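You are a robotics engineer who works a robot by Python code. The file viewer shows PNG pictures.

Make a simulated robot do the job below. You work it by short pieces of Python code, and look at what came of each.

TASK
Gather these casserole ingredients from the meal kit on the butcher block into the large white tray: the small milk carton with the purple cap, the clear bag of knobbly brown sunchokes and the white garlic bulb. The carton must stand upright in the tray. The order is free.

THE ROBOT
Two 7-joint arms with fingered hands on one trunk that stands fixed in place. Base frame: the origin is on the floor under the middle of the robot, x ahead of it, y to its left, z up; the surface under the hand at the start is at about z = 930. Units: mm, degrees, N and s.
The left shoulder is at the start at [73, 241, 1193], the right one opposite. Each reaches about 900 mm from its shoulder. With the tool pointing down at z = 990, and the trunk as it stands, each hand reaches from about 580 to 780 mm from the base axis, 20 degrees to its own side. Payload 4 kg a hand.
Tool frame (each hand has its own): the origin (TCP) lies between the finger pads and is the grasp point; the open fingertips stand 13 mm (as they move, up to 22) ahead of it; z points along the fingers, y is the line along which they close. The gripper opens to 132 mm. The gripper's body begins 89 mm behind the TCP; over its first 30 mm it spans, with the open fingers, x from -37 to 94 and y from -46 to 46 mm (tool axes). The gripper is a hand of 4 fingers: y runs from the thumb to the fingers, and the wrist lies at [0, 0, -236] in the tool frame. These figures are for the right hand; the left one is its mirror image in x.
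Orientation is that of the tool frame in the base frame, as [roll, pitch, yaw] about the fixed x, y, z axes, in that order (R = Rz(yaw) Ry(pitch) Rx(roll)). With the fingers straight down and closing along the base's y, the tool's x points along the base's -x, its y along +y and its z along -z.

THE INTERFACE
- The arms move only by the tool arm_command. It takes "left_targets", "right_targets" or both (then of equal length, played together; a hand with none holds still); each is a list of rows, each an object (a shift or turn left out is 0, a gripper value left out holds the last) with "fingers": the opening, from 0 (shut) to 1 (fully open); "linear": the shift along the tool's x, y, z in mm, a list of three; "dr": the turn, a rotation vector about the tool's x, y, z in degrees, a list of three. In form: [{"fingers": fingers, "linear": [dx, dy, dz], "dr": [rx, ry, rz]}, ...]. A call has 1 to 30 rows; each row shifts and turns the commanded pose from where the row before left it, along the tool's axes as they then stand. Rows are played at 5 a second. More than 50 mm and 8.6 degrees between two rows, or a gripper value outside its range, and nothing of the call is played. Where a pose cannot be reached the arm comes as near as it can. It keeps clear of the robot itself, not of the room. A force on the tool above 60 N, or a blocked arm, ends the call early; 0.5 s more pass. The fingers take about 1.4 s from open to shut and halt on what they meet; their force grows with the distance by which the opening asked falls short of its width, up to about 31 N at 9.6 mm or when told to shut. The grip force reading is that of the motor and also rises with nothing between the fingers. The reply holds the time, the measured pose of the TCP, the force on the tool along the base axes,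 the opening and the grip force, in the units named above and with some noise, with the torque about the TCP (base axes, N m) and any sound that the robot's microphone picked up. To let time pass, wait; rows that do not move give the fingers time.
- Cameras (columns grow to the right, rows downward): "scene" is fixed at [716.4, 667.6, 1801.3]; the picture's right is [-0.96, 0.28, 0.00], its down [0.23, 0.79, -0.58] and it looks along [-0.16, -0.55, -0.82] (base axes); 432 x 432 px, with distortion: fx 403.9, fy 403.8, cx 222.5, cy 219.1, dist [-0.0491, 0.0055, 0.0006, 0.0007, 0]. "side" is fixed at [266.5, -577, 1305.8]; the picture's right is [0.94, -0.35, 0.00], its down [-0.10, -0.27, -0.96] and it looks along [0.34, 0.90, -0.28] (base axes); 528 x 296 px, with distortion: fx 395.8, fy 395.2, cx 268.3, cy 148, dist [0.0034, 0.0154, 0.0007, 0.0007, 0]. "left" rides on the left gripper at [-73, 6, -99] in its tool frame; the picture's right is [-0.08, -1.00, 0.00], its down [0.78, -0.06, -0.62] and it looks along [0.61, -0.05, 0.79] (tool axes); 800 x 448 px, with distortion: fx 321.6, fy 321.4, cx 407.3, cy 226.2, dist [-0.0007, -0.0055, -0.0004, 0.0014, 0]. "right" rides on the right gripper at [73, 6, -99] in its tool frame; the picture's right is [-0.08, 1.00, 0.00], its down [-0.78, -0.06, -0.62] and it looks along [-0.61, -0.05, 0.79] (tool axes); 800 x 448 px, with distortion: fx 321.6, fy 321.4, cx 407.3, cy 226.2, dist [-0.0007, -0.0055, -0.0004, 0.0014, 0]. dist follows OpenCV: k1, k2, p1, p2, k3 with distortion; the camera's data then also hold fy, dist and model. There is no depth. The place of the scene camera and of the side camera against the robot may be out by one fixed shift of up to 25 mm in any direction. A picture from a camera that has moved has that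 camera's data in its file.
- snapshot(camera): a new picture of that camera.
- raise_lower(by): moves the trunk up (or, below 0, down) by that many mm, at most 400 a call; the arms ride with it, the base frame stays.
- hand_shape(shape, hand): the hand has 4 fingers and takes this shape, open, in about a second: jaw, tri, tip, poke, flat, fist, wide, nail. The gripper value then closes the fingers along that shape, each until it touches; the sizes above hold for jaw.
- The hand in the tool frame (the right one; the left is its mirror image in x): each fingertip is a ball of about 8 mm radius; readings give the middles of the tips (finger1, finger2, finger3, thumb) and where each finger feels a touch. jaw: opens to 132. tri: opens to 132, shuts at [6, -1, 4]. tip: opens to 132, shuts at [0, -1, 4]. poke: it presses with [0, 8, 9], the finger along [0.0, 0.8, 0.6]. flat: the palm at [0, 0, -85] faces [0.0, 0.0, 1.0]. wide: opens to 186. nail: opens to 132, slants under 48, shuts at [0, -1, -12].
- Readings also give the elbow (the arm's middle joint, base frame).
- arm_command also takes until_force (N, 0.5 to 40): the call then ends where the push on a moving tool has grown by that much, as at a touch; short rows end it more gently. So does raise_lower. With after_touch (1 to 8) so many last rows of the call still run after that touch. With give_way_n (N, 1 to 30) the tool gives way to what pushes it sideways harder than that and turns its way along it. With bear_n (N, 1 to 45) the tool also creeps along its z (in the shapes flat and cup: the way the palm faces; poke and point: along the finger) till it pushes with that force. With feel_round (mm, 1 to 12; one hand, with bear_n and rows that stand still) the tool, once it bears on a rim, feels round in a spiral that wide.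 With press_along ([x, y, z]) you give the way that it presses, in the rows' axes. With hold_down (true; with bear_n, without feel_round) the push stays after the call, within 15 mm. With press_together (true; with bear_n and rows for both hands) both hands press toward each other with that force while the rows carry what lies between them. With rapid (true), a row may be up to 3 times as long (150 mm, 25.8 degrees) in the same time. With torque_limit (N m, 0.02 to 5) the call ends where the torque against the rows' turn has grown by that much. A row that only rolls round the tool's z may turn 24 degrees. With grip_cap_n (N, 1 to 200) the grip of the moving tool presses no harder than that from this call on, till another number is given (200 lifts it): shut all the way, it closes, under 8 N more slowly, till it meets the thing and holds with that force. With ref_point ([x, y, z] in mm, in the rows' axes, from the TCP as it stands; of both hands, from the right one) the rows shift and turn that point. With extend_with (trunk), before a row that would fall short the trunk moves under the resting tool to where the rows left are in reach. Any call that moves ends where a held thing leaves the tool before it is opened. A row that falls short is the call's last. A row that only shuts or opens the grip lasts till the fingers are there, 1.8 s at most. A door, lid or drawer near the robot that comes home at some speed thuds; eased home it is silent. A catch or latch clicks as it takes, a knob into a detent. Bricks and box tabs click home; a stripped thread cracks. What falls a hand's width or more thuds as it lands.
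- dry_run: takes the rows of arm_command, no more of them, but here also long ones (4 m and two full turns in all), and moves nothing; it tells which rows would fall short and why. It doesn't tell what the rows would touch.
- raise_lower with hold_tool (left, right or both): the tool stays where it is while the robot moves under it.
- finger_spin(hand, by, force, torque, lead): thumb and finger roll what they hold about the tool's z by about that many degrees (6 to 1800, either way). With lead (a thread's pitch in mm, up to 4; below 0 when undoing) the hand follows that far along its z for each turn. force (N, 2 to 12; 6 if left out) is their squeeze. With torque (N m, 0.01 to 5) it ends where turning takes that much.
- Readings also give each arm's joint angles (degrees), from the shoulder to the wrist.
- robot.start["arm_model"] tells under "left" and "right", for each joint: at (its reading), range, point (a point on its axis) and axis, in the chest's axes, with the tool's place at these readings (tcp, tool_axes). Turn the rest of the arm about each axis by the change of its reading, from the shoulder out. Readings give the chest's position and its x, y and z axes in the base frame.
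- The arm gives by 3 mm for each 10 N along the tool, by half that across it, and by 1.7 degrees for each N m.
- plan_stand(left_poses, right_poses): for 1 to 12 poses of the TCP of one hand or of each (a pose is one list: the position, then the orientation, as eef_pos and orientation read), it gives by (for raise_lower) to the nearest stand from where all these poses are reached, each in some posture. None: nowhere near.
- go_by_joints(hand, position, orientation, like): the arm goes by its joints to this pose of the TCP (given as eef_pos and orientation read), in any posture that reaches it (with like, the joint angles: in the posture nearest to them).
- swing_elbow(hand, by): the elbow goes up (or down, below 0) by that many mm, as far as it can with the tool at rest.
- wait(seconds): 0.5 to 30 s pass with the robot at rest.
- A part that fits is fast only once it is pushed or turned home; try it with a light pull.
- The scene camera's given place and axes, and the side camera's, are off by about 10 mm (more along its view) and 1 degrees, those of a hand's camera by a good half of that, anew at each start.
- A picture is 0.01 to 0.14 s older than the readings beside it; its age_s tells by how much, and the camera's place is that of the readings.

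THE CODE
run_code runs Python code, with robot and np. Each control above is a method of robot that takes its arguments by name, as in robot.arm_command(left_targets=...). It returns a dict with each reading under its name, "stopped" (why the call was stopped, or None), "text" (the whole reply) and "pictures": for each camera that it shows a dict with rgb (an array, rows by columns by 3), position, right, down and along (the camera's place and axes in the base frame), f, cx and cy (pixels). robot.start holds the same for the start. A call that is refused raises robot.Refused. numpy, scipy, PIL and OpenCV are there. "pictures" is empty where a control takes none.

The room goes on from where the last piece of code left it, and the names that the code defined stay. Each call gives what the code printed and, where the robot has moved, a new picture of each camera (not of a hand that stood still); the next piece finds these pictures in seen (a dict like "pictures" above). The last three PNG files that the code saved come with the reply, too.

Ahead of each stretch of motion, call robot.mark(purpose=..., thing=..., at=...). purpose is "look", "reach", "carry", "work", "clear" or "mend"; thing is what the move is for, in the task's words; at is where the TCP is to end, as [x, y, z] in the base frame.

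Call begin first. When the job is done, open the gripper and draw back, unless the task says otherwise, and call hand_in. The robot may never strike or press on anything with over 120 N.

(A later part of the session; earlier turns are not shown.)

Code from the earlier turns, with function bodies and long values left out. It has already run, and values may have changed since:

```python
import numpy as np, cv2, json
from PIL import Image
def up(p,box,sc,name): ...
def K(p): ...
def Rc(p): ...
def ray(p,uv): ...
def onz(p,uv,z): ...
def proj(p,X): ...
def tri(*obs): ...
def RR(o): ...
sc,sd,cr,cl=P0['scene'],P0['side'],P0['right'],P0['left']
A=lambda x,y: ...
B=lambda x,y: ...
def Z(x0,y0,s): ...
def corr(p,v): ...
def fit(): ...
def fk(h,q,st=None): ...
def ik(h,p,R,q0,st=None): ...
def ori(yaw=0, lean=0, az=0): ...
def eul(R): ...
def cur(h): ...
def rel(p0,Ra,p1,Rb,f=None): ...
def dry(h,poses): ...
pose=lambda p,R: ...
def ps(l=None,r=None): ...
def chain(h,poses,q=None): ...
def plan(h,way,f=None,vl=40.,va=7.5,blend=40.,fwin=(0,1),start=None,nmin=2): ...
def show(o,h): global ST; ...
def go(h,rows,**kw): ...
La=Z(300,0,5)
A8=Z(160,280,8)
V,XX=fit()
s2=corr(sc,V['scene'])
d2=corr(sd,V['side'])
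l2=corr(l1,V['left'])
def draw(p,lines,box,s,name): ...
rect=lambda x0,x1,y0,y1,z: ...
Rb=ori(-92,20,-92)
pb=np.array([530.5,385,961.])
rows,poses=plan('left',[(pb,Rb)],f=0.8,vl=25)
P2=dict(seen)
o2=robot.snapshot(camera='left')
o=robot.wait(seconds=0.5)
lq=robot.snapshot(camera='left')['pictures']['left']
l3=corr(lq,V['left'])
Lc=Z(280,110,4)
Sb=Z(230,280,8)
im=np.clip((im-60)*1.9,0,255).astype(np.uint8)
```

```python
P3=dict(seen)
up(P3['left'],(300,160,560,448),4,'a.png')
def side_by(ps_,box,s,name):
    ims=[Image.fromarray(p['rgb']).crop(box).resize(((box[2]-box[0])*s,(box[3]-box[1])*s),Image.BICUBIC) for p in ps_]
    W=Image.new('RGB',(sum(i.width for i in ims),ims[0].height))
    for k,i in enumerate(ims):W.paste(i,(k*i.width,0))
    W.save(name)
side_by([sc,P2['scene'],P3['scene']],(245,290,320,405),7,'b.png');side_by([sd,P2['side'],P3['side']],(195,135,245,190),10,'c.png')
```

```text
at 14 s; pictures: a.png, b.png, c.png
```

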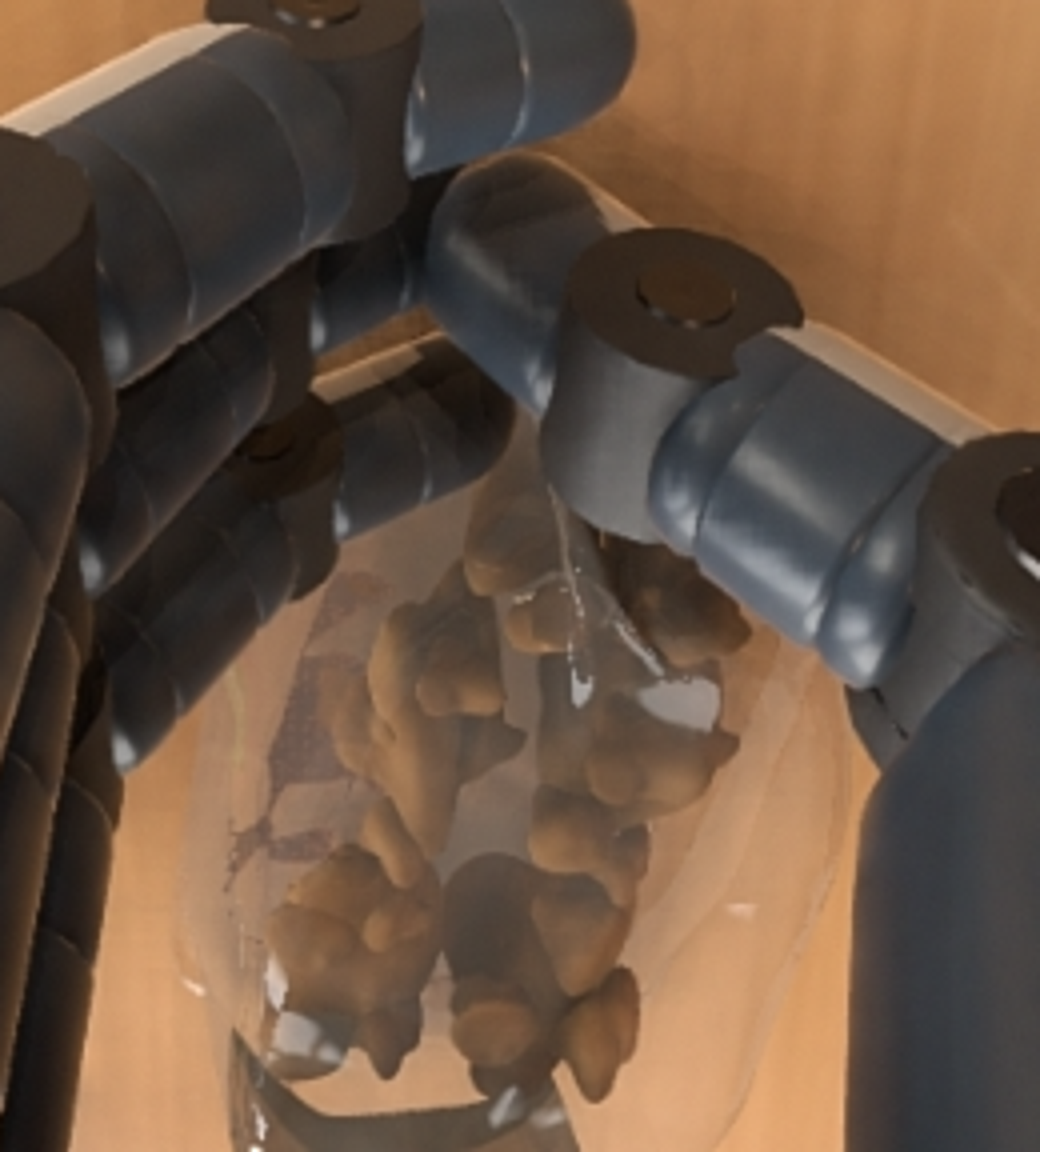

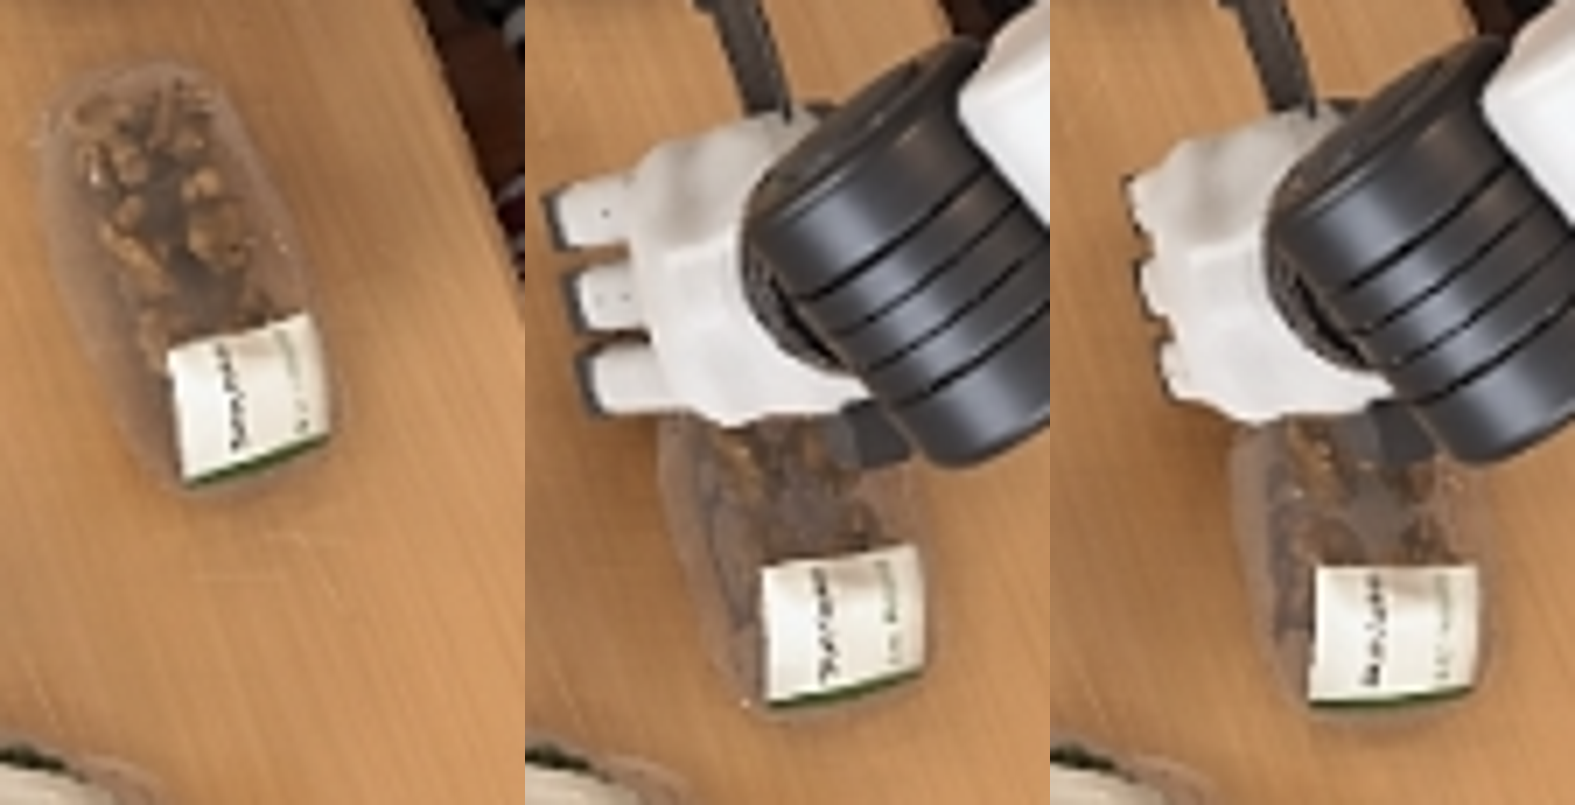

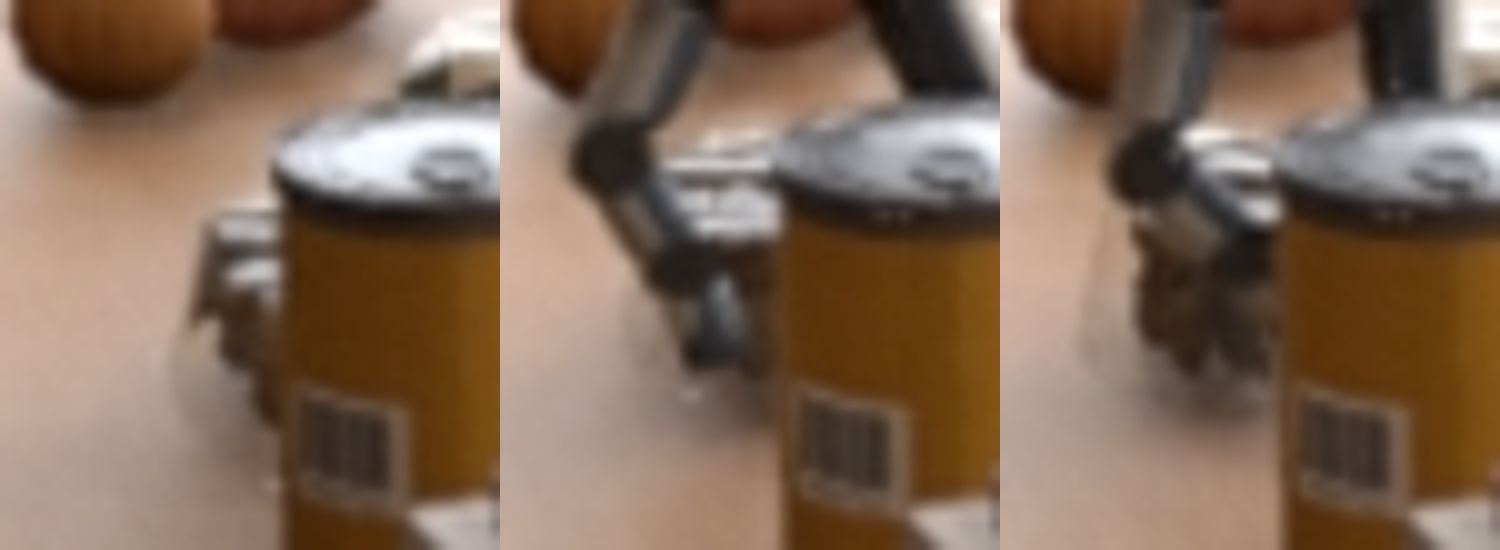

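```python
robot.mark(purpose='mend',thing='clear bag of sunchokes',at=[530,392,962])
p,R=cur('left')
rows=[{'fingers':0.25},{'fingers':0.45},{'fingers':0.62}]
r2,_=plan('left',[([530,392,962],ori(-97,8,-97))],va=4)
for i,r in enumerate(r2): r['fingers']=min(0.88,0.72+0.08*i)
o=go('left',rows+r2)
```

```text
stopped None t 17.1
  left_eef_pos: [530.5, 393.2, 963.6]
  left_orientation: [-179.8, 8.2, 83.3]
  left_force: [0.1, 0.8, 0.6]
  left_ft_torque: [-0.02, 0.0, -0.01]
  left_width: 115.2
  left_grasp_force: 0.1
  left_shape: jaw
  left_fingertips: [[-23.1, 66.0, 6.1], [0.6, 65.7, 5.0], [23.1, 65.9, 5.5], [0.1, -68.2, 3.8]]
  left_joint angles: [143.8, 22.9, -8.2, 93.3, -5.7, -45.9, -23.9]
  left_elbow: [302.7, 377.1, 1409.1]
  left joints allow a turn about the tool's z of: [180.0, -240.0]
  trunk travel left (down, up): [-206.0, 145.0]
  chest position: [52.4, 0.5, 1194.6]
at 17 s; pictures: scene, left, side
```

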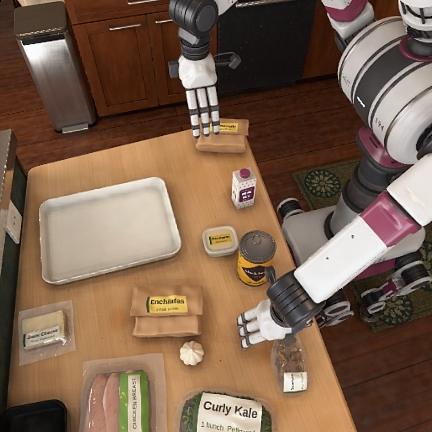

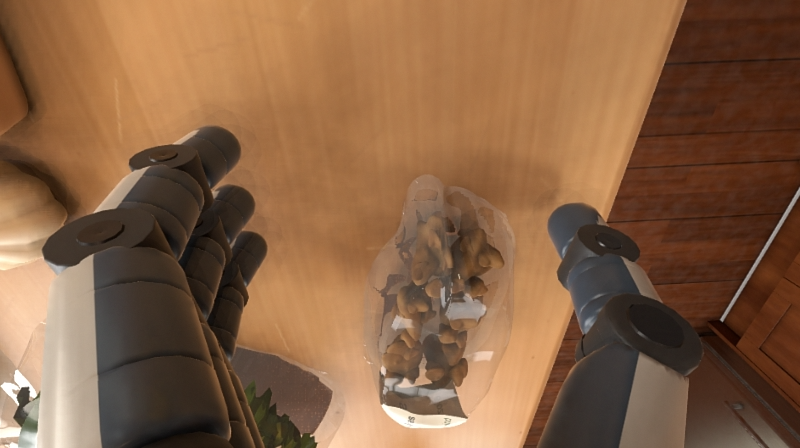

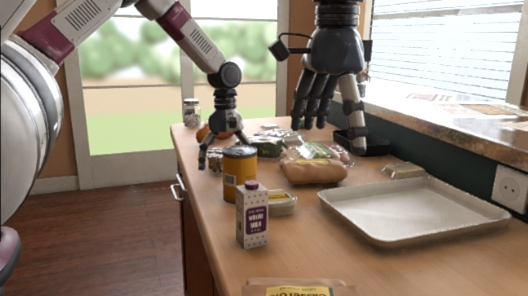

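```python
P4=dict(seen)
up(P4['left'],(340,160,550,440),5,'a.png');up(P4['scene'],(245,320,325,410),12,'b.png');up(P4['side'],(190,135,245,190),14,'c.png')
```

```text
at 17 s; pictures: a.png, b.png, c.png
```

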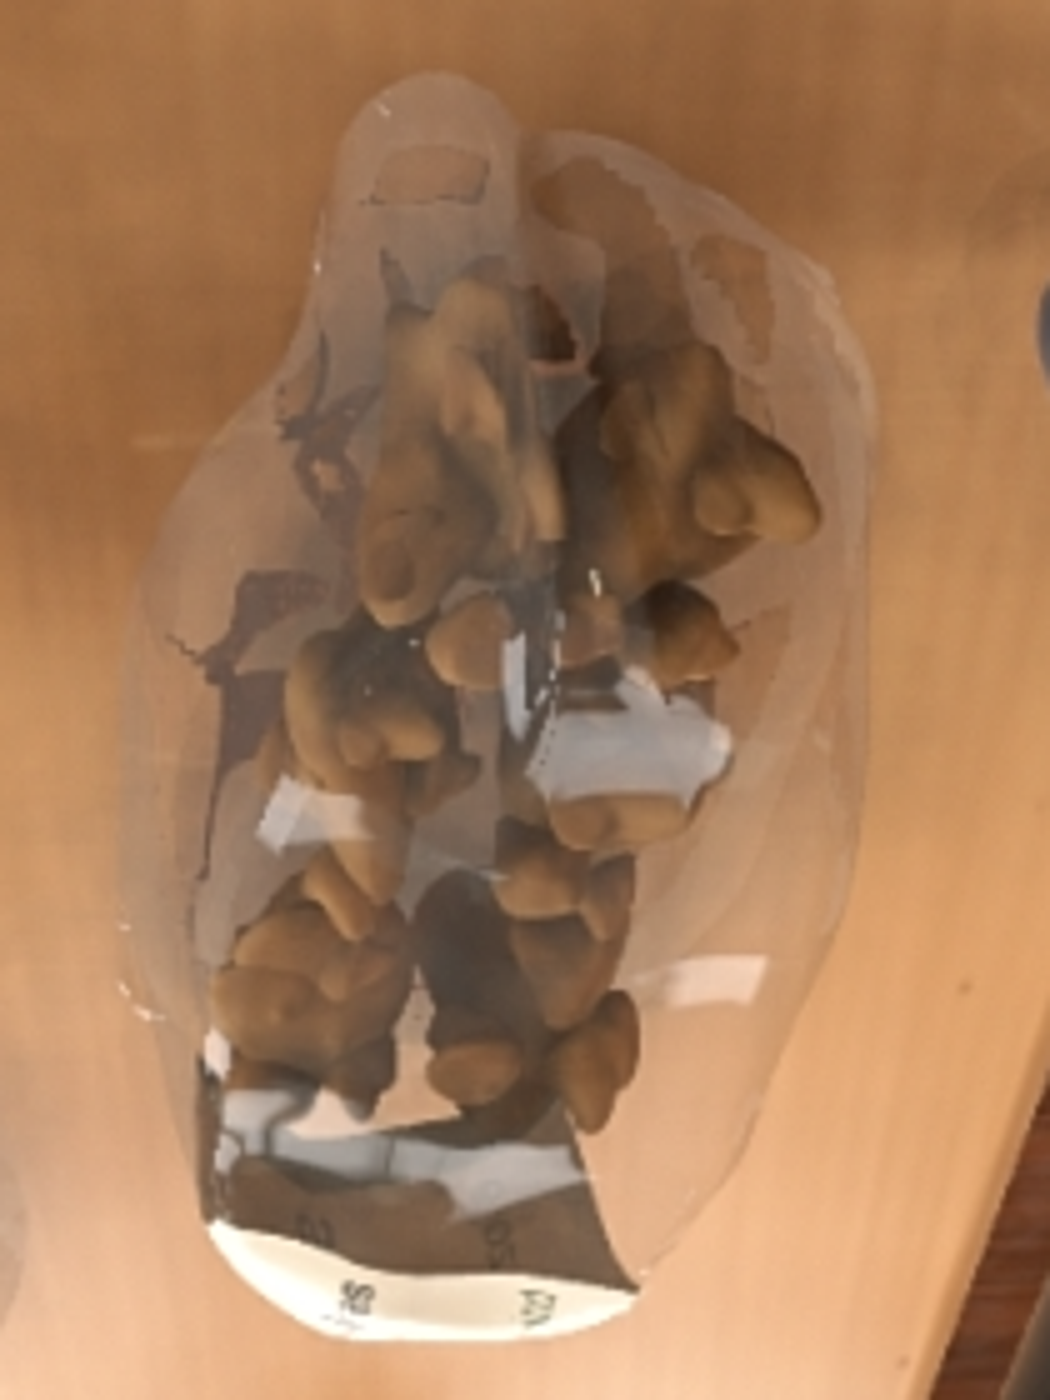

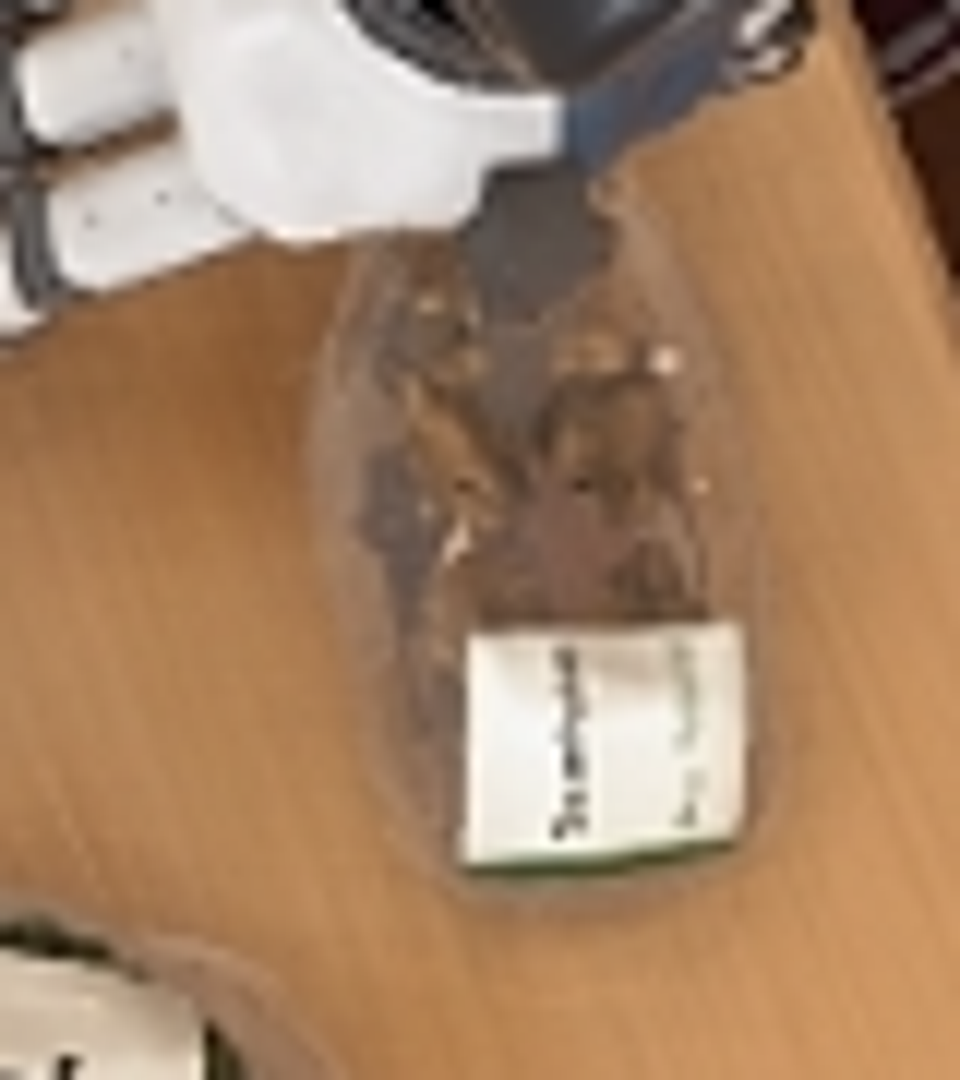

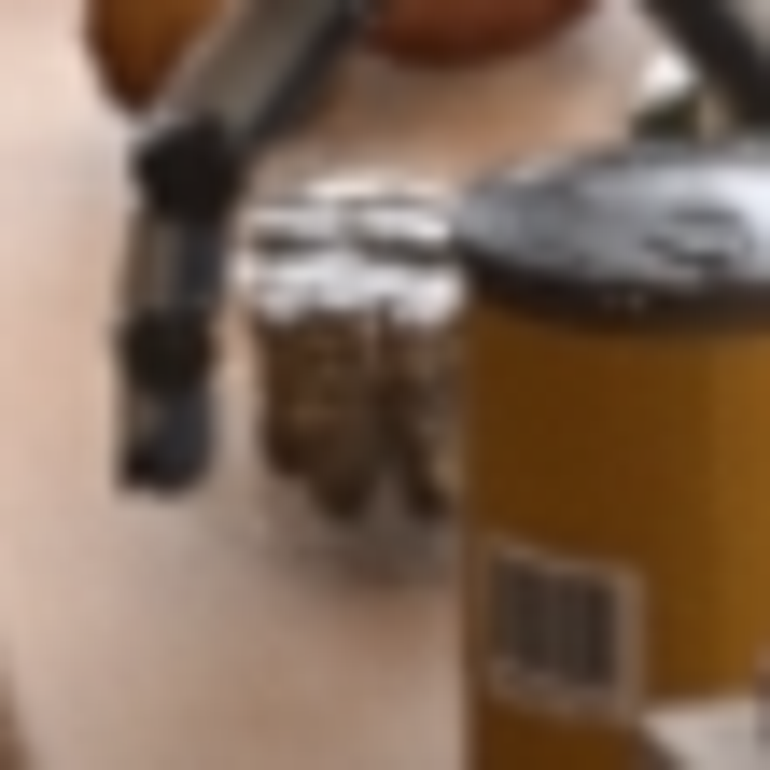

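```python
l4=corr(P4['left'],V['left']);La=Z(340,160,5);Sb=Z(245,320,12)
for z in (938,950):
  print(z,'hand',[onz(l4,La(*u),z)[:2] for u in [(440,72),(590,132),(870,390),(865,780),(800,1010),(280,370),(130,620),(120,900),(195,1150)]])
  print(z,'scene',[onz(s2,Sb(*u),z)[:2] for u in [(620,190),(735,380),(775,600),(775,850),(570,920),(390,800),(310,500),(350,280)]])
print('label',[onz(s2,Sb(*u),982)[:2] for u in [(468,633),(740,622),(738,855),(463,878)]])
print(tri((s2,Sb(468,633)),(l4,La(208,1222))),tri((s2,Sb(740,622)),(l4,La(638,1292))))
print('kale',[onz(s2,Sb(*u),945)[:2] for u in [(20,900),(200,935),(280,1000),(350,1075)]],[onz(l4,u,945)[:2] for u in [(240,347),(325,372),(343,405)]])
```

```text
938 hand [array([520.5, 382.4]), array([507.3, 388.8]), array([479.3, 417.7]), array([474. , 470.5]), array([477.8, 510.1]), array([536.4, 411.5]), array([554.3, 441. ]), array([560.5, 483.2]), array([556.4, 531.9])]
938 scene [array([482.7, 410.6]), array([476.5, 448.2]), array([484.8, 485.1]), array([501.2, 522.9]), array([538.1, 523.2]), array([559.8, 496.7]), array([555.3, 446.2]), array([535., 412.])]
950 hand [array([521.3, 377.8]), array([509.4, 383.7]), array([484. , 409.9]), array([479.1, 457.9]), array([482.6, 493.9]), array([535.8, 404.3]), array([552.1, 431.1]), array([557.7, 469.4]), array([554. , 513.7])]
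950 scene [array([486.2, 413.9]), array([480., 451.]), array([488.3, 487.4]), array([504.4, 524.6]), array([540.8, 524.9]), array([562.2, 498.8]), array([557.7, 449. ]), array([537.7, 415.3])]
label [array([547.2, 483.9]), array([504.3, 495. ]), array([518.9, 528.2]), array([561.8, 518.8])]
(array([547.3, 482.9, 978.1]), [1.0, 1.0]) (array([505.4, 494.8, 980.5]), [1.4, 1.4])
kale [array([625. , 495.3]), array([598.5, 508.9]), array([589.5, 522. ]), array([582.6, 536. ])] [array([628.6, 475.6]), array([585.3, 501.3]), array([579.8, 535.6])]
at 17 s; pictures: none, as the robot has not moved
```

```python
Rb=ori(-100,0,0); pb=np.array([518,461,950.])
robot.mark(purpose='mend',thing='clear bag of sunchokes',at=pb.tolist())
rows,poses=plan('left',[(pb,Rb)],f=0.8,vl=20,va=3,fwin=(0.5,1))
o=go('left',rows)
if not o['stopped']:
    P5=o['pictures']
    o=go('left',[{'fingers':f} for f in (0.7,0.61,0.54,0.48,0.43,0.43,0.43)],grip_cap_n=9)
```

```text
stopped None t 18.8
  left_eef_pos: [517.6, 458.5, 949.1]
  left_orientation: [179.8, 0.0, 79.8]
  left_force: [-0.3, 0.1, -0.3]
  left_ft_torque: [0.07, -0.02, 0.02]
  left_width: 108.0
  left_grasp_force: 4.7
  left_shape: jaw
  left_fingertips: [[-23.2, 62.0, 6.2], [-0.3, 60.3, 4.7], [23.0, 60.9, 6.3], [0.1, -59.6, 4.5]]
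  left_joint angles: [143.8, 23.4, -14.1, 94.1, -11.4, -40.4, -27.6]
  left_elbow: [300.4, 382.7, 1407.6]
  left joints allow a turn about the tool's z of: [180.0, -250.0]
  trunk travel left (down, up): [-206.0, 145.0]
  chest position: [52.6, 0.2, 1194.6]
stopped None t 22.3
  left_eef_pos: [517.6, 459.0, 948.7]
  left_orientation: [180.0, -0.1, 79.9]
  left_force: [0.4, -0.3, -0.1]
  left_mean force: [0.08, -0.14, -0.04]
  left_ft_torque: [0.0, -0.04, 0.0]
  left_width: 49.7
  left_grasp_force: 1.8
  left_shape: jaw
  left_fingertips: [[-22.6, 30.8, 5.2], [-0.1, 31.2, 4.6], [23.5, 31.4, 4.3], [-0.1, -36.5, 3.1]]
  left_joint angles: [143.7, 23.4, -14.1, 94.0, -11.4, -40.4, -27.6]
  left_elbow: [300.4, 382.7, 1407.6]
  left joints allow a turn about the tool's z of: [180.0, -250.0]
  trunk travel left (down, up): [-206.0, 145.0]
  chest position: [52.6, 0.6, 1194.6]
at 22 s; pictures: scene, left, side
```

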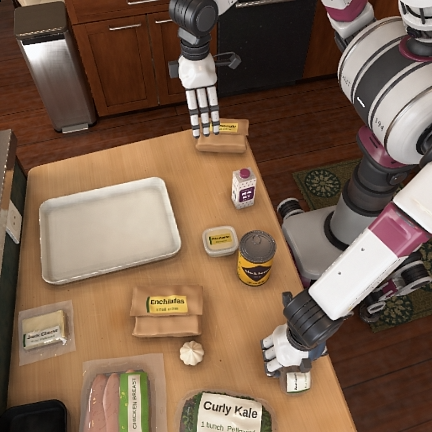

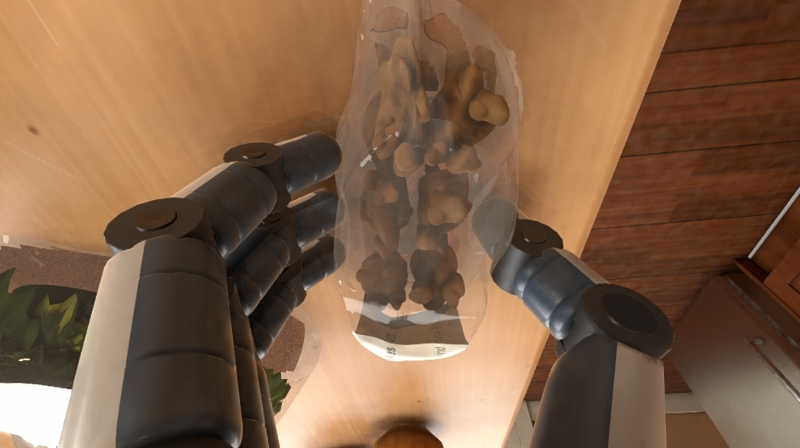

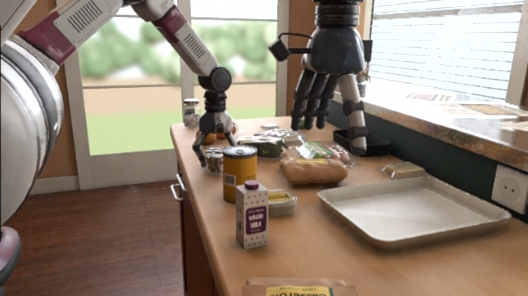

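```python
robot.mark(purpose='carry',thing='clear bag of sunchokes',at=[518,459,990])
rows=[{'fingers':0.39},{'fingers':0.36},{'fingers':0.36}]+[{'linear':[0,0,-d]} for d in (4,8,10,10,8)]+[{},{}]
for r in rows: r.setdefault('linear',[0,0,0])
o=go('left',rows)
```

```text
stopped None t 24.8
  left_eef_pos: [518.1, 459.3, 990.0]
  left_orientation: [180.0, -0.1, 79.9]
  left_force: [0.3, -0.9, -2.2]
  left_mean force: [-0.47, 0.47, -1.08]
  left_ft_torque: [0.03, -0.01, 0.01]
  left_width: 43.6
  left_grasp_force: 0.4
  left_shape: jaw
  left_fingertips: [[-22.9, 28.8, 5.9], [-0.2, 28.0, 4.8], [23.3, 28.8, 4.3], [0.0, -34.6, 3.9]]
  left_joint angles: [148.3, 22.3, -15.1, 93.7, -11.3, -45.2, -27.7]
  left_elbow: [286.3, 377.9, 1426.5]
  left joints allow a turn about the tool's z of: [180.0, -250.0]
  trunk travel left (down, up): [-206.0, 145.0]
  chest position: [52.7, 0.7, 1194.5]
at 25 s; pictures: scene, left, side
```

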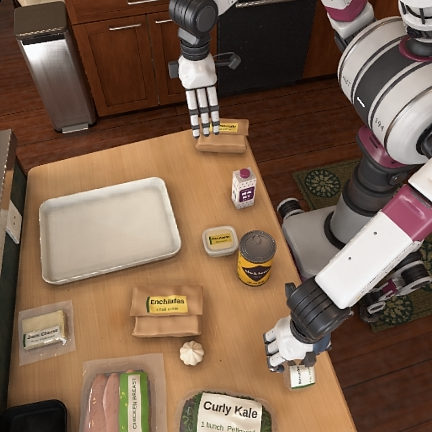

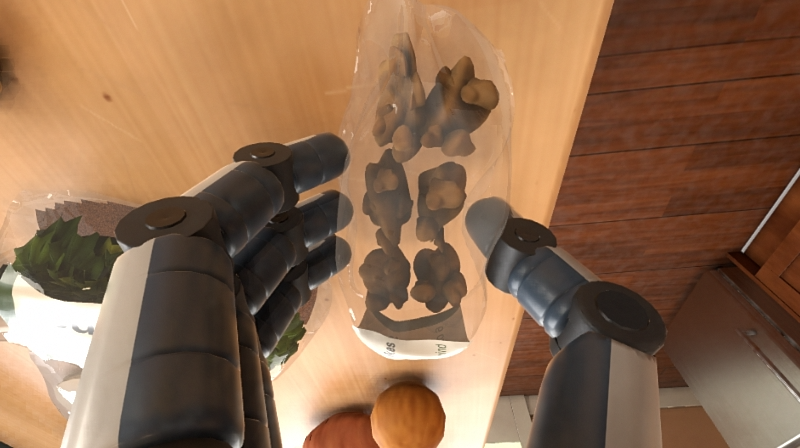

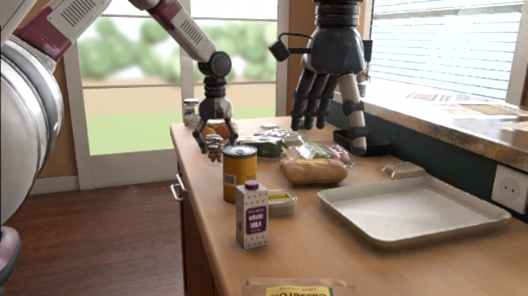

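```python
P6=dict(seen)
up(P6['side'],(180,105,260,190),11,'a.png');up(P6['left'],(300,0,580,380),3,'b.png')
print(proj(d2,[[518,459,930],[518,459,970],[518,390,970],[518,390,930]]))
for tgt in ([762,68,958],[772,62,958]):
  for lean in (15,20,24):
    Rt=ori(-8,lean,-8)
    print(tgt,lean,dry('left',[([530,440,1100],ori(-90,0,0)),([700,200,1090],ori(-30,lean,-8)),([tgt[0]-10,tgt[1],1020],Rt),(tgt,Rt)]).split('\n')[0])
    chain('left',[(tgt,Rt)])
```

```text
[[216.5 167.5]
 [216.2 154.2]
 [222.4 161.4]
 [222.7 175.4]]
[762, 68, 958] 15 every row is in reach
left [762, 68, 958] [110.5 -18.4 -10.9  33.   15.5 -57.9  92.3] 0.0 elbow [ 396.2  139.2 1251.3]
[762, 68, 958] 20 every row is in reach
left [762, 68, 958] [116.4 -21.  -12.1  46.4  21.3 -46.1  88.3] 0.0 elbow [ 384.   124.9 1282.4]
[762, 68, 958] 24 every row is in reach
left [762, 68, 958] [119.8 -21.   -8.7  54.   20.1 -37.4  87.5] 0.0 elbow [ 377.7  123.3 1300.2]
[772, 62, 958] 15 every row is in reach
left [772, 62, 958] [103.4 -16.4  -8.1  18.1   9.  -65.3  95.8] 0.0 elbow [ 403.9  149.  1210.8]
[772, 62, 958] 20 every row is in reach
left [772, 62, 958] [113.  -20.4 -12.6  39.4  19.2 -49.5  90.7] 0.0 elbow [ 390.1  128.8 1264.3]
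[772, 62, 958] 24 every row is in reach
left [772, 62, 958] [117.  -21.  -10.   48.4  19.3 -40.3  89.3] 0.0 elbow [ 382.7  123.9 1285.5]
at 26 s; pictures: scene, side, a.png, b.png
```

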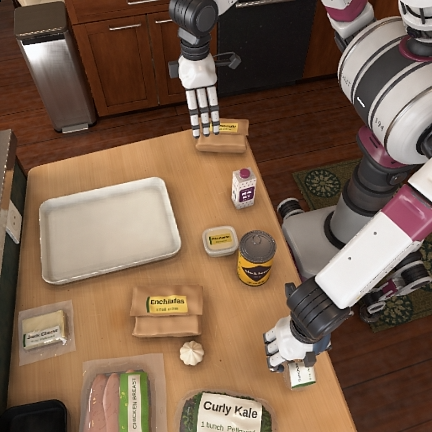

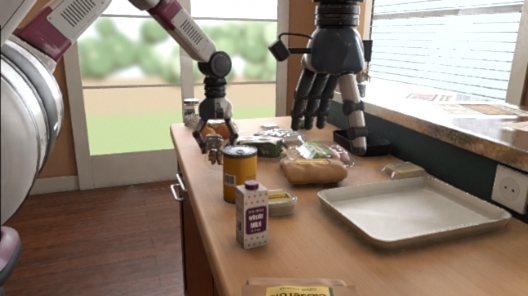

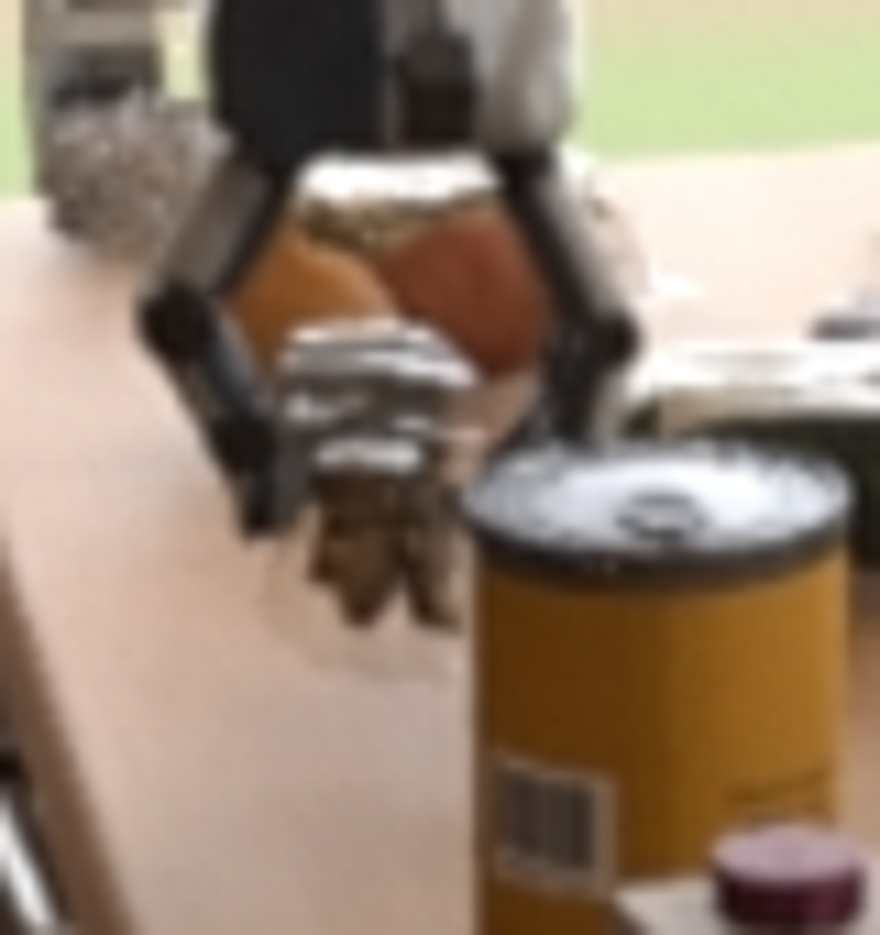

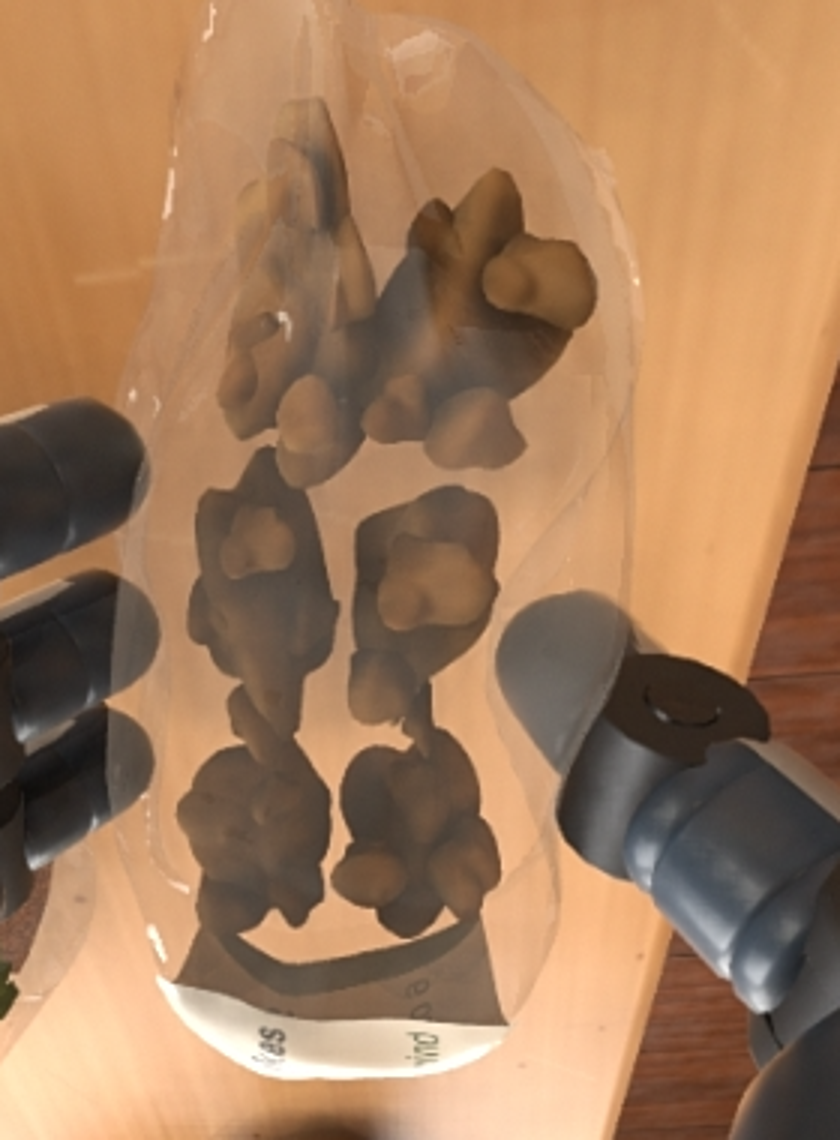

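```python
print(P6['left']['age_s'])
lq=robot.snapshot(camera='left')['pictures']['left'];dq=robot.snapshot(camera='side')['pictures']['side']
side_by([P6['left'],lq],(300,0,560,380),3,'a.png');side_by([P6['side'],dq],(190,120,245,180),12,'b.png')
```

```text
0.03
at 26 s; pictures: a.png, b.png
```

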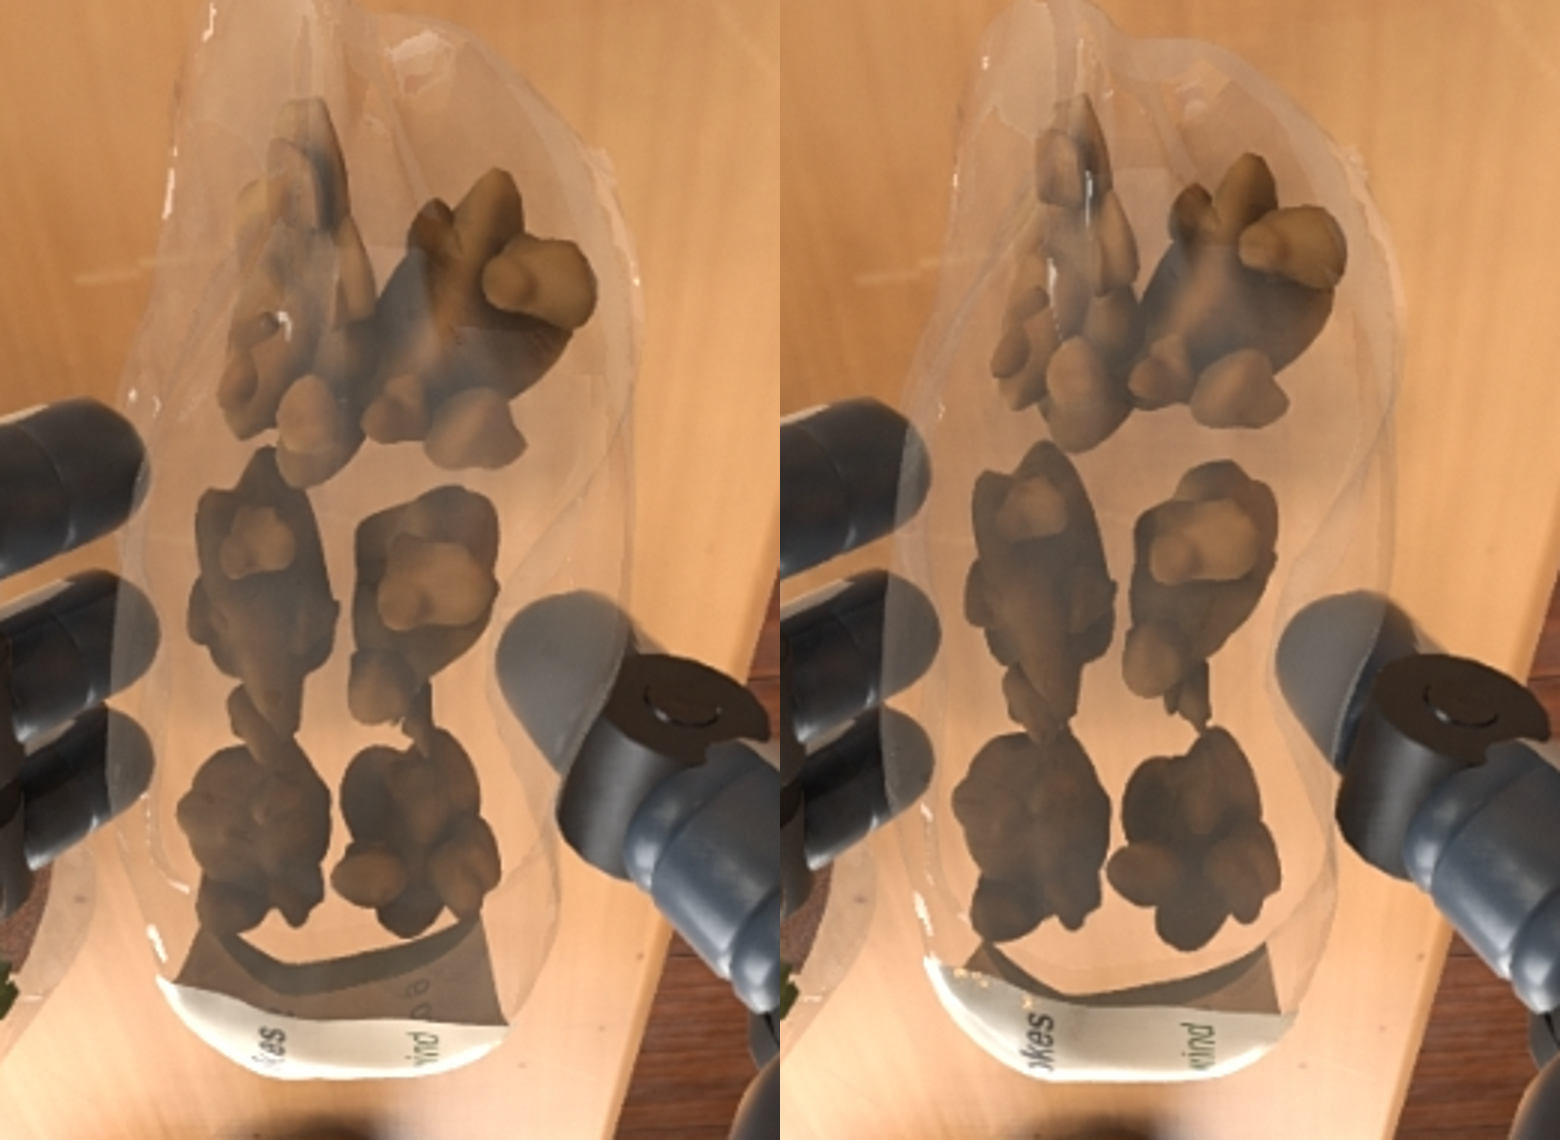

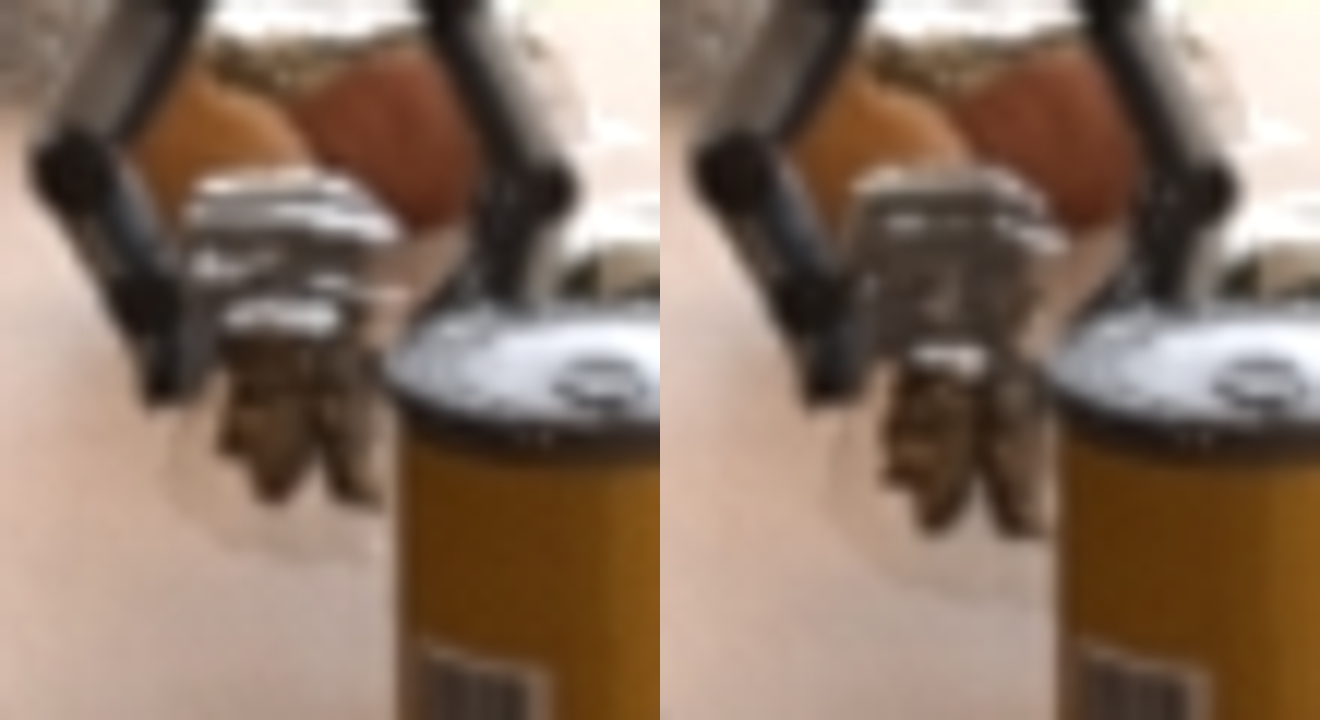

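```python
o=go('left',[{'fingers':f,'linear':[0,0,0]} for f in (0.31,0.27,0.27)])
a=robot.snapshot(camera='left')['pictures']['left'];a2=robot.snapshot(camera='side')['pictures']['side']
o=robot.wait(seconds=0.8);show(o,'left')
b=robot.snapshot(camera='left')['pictures']['left'];b2=robot.snapshot(camera='side')['pictures']['side']
side_by([a,b],(300,0,560,380),3,'a.png');side_by([a2,b2],(190,120,245,180),12,'b.png')
```

```text
stopped None t 27.2
  left_eef_pos: [518.2, 459.3, 989.8]
  left_orientation: [179.9, -0.2, 79.7]
  left_force: [-0.4, -0.5, -2.3]
  left_mean force: [0.14, 0.08, -1.82]
  left_ft_torque: [0.04, -0.01, 0.01]
  left_width: 33.4
  left_grasp_force: 1.9
  left_shape: jaw
  left_fingertips: [[-23.1, 22.9, 5.8], [-0.3, 21.7, 5.1], [22.5, 24.3, 5.5], [-0.5, -27.6, 2.8]]
  left_joint angles: [148.3, 22.3, -15.0, 93.7, -11.3, -45.1, -27.7]
  left_elbow: [287.8, 379.2, 1426.8]
  left joints allow a turn about the tool's z of: [180.0, -250.0]
  trunk travel left (down, up): [-206.0, 145.0]
  chest position: [52.6, 0.7, 1194.6]
stopped None t 28.1
  left_eef_pos: [518.2, 459.3, 989.8]
  left_orientation: [179.9, -0.2, 79.7]
  left_force: [0.0, 0.3, -1.8]
  left_mean force: [0.19, 0.27, -1.47]
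  left_ft_torque: [0.0, 0.01, -0.02]
  left_width: 33.4
  left_grasp_force: 0.6
  left_shape: jaw
  left_fingertips: [[-23.4, 23.8, 6.4], [-0.1, 22.8, 4.9], [23.2, 24.6, 6.1], [-0.1, -29.3, 3.5]]
  left_joint angles: [148.3, 22.3, -15.0, 93.7, -11.3, -45.1, -27.7]
  left_elbow: [287.8, 379.2, 1426.8]
  trunk travel left (down, up): [-206.0, 145.0]
  chest position: [52.6, 0.7, 1194.6]
at 28 s; pictures: scene, left, side, a.png, b.png
```

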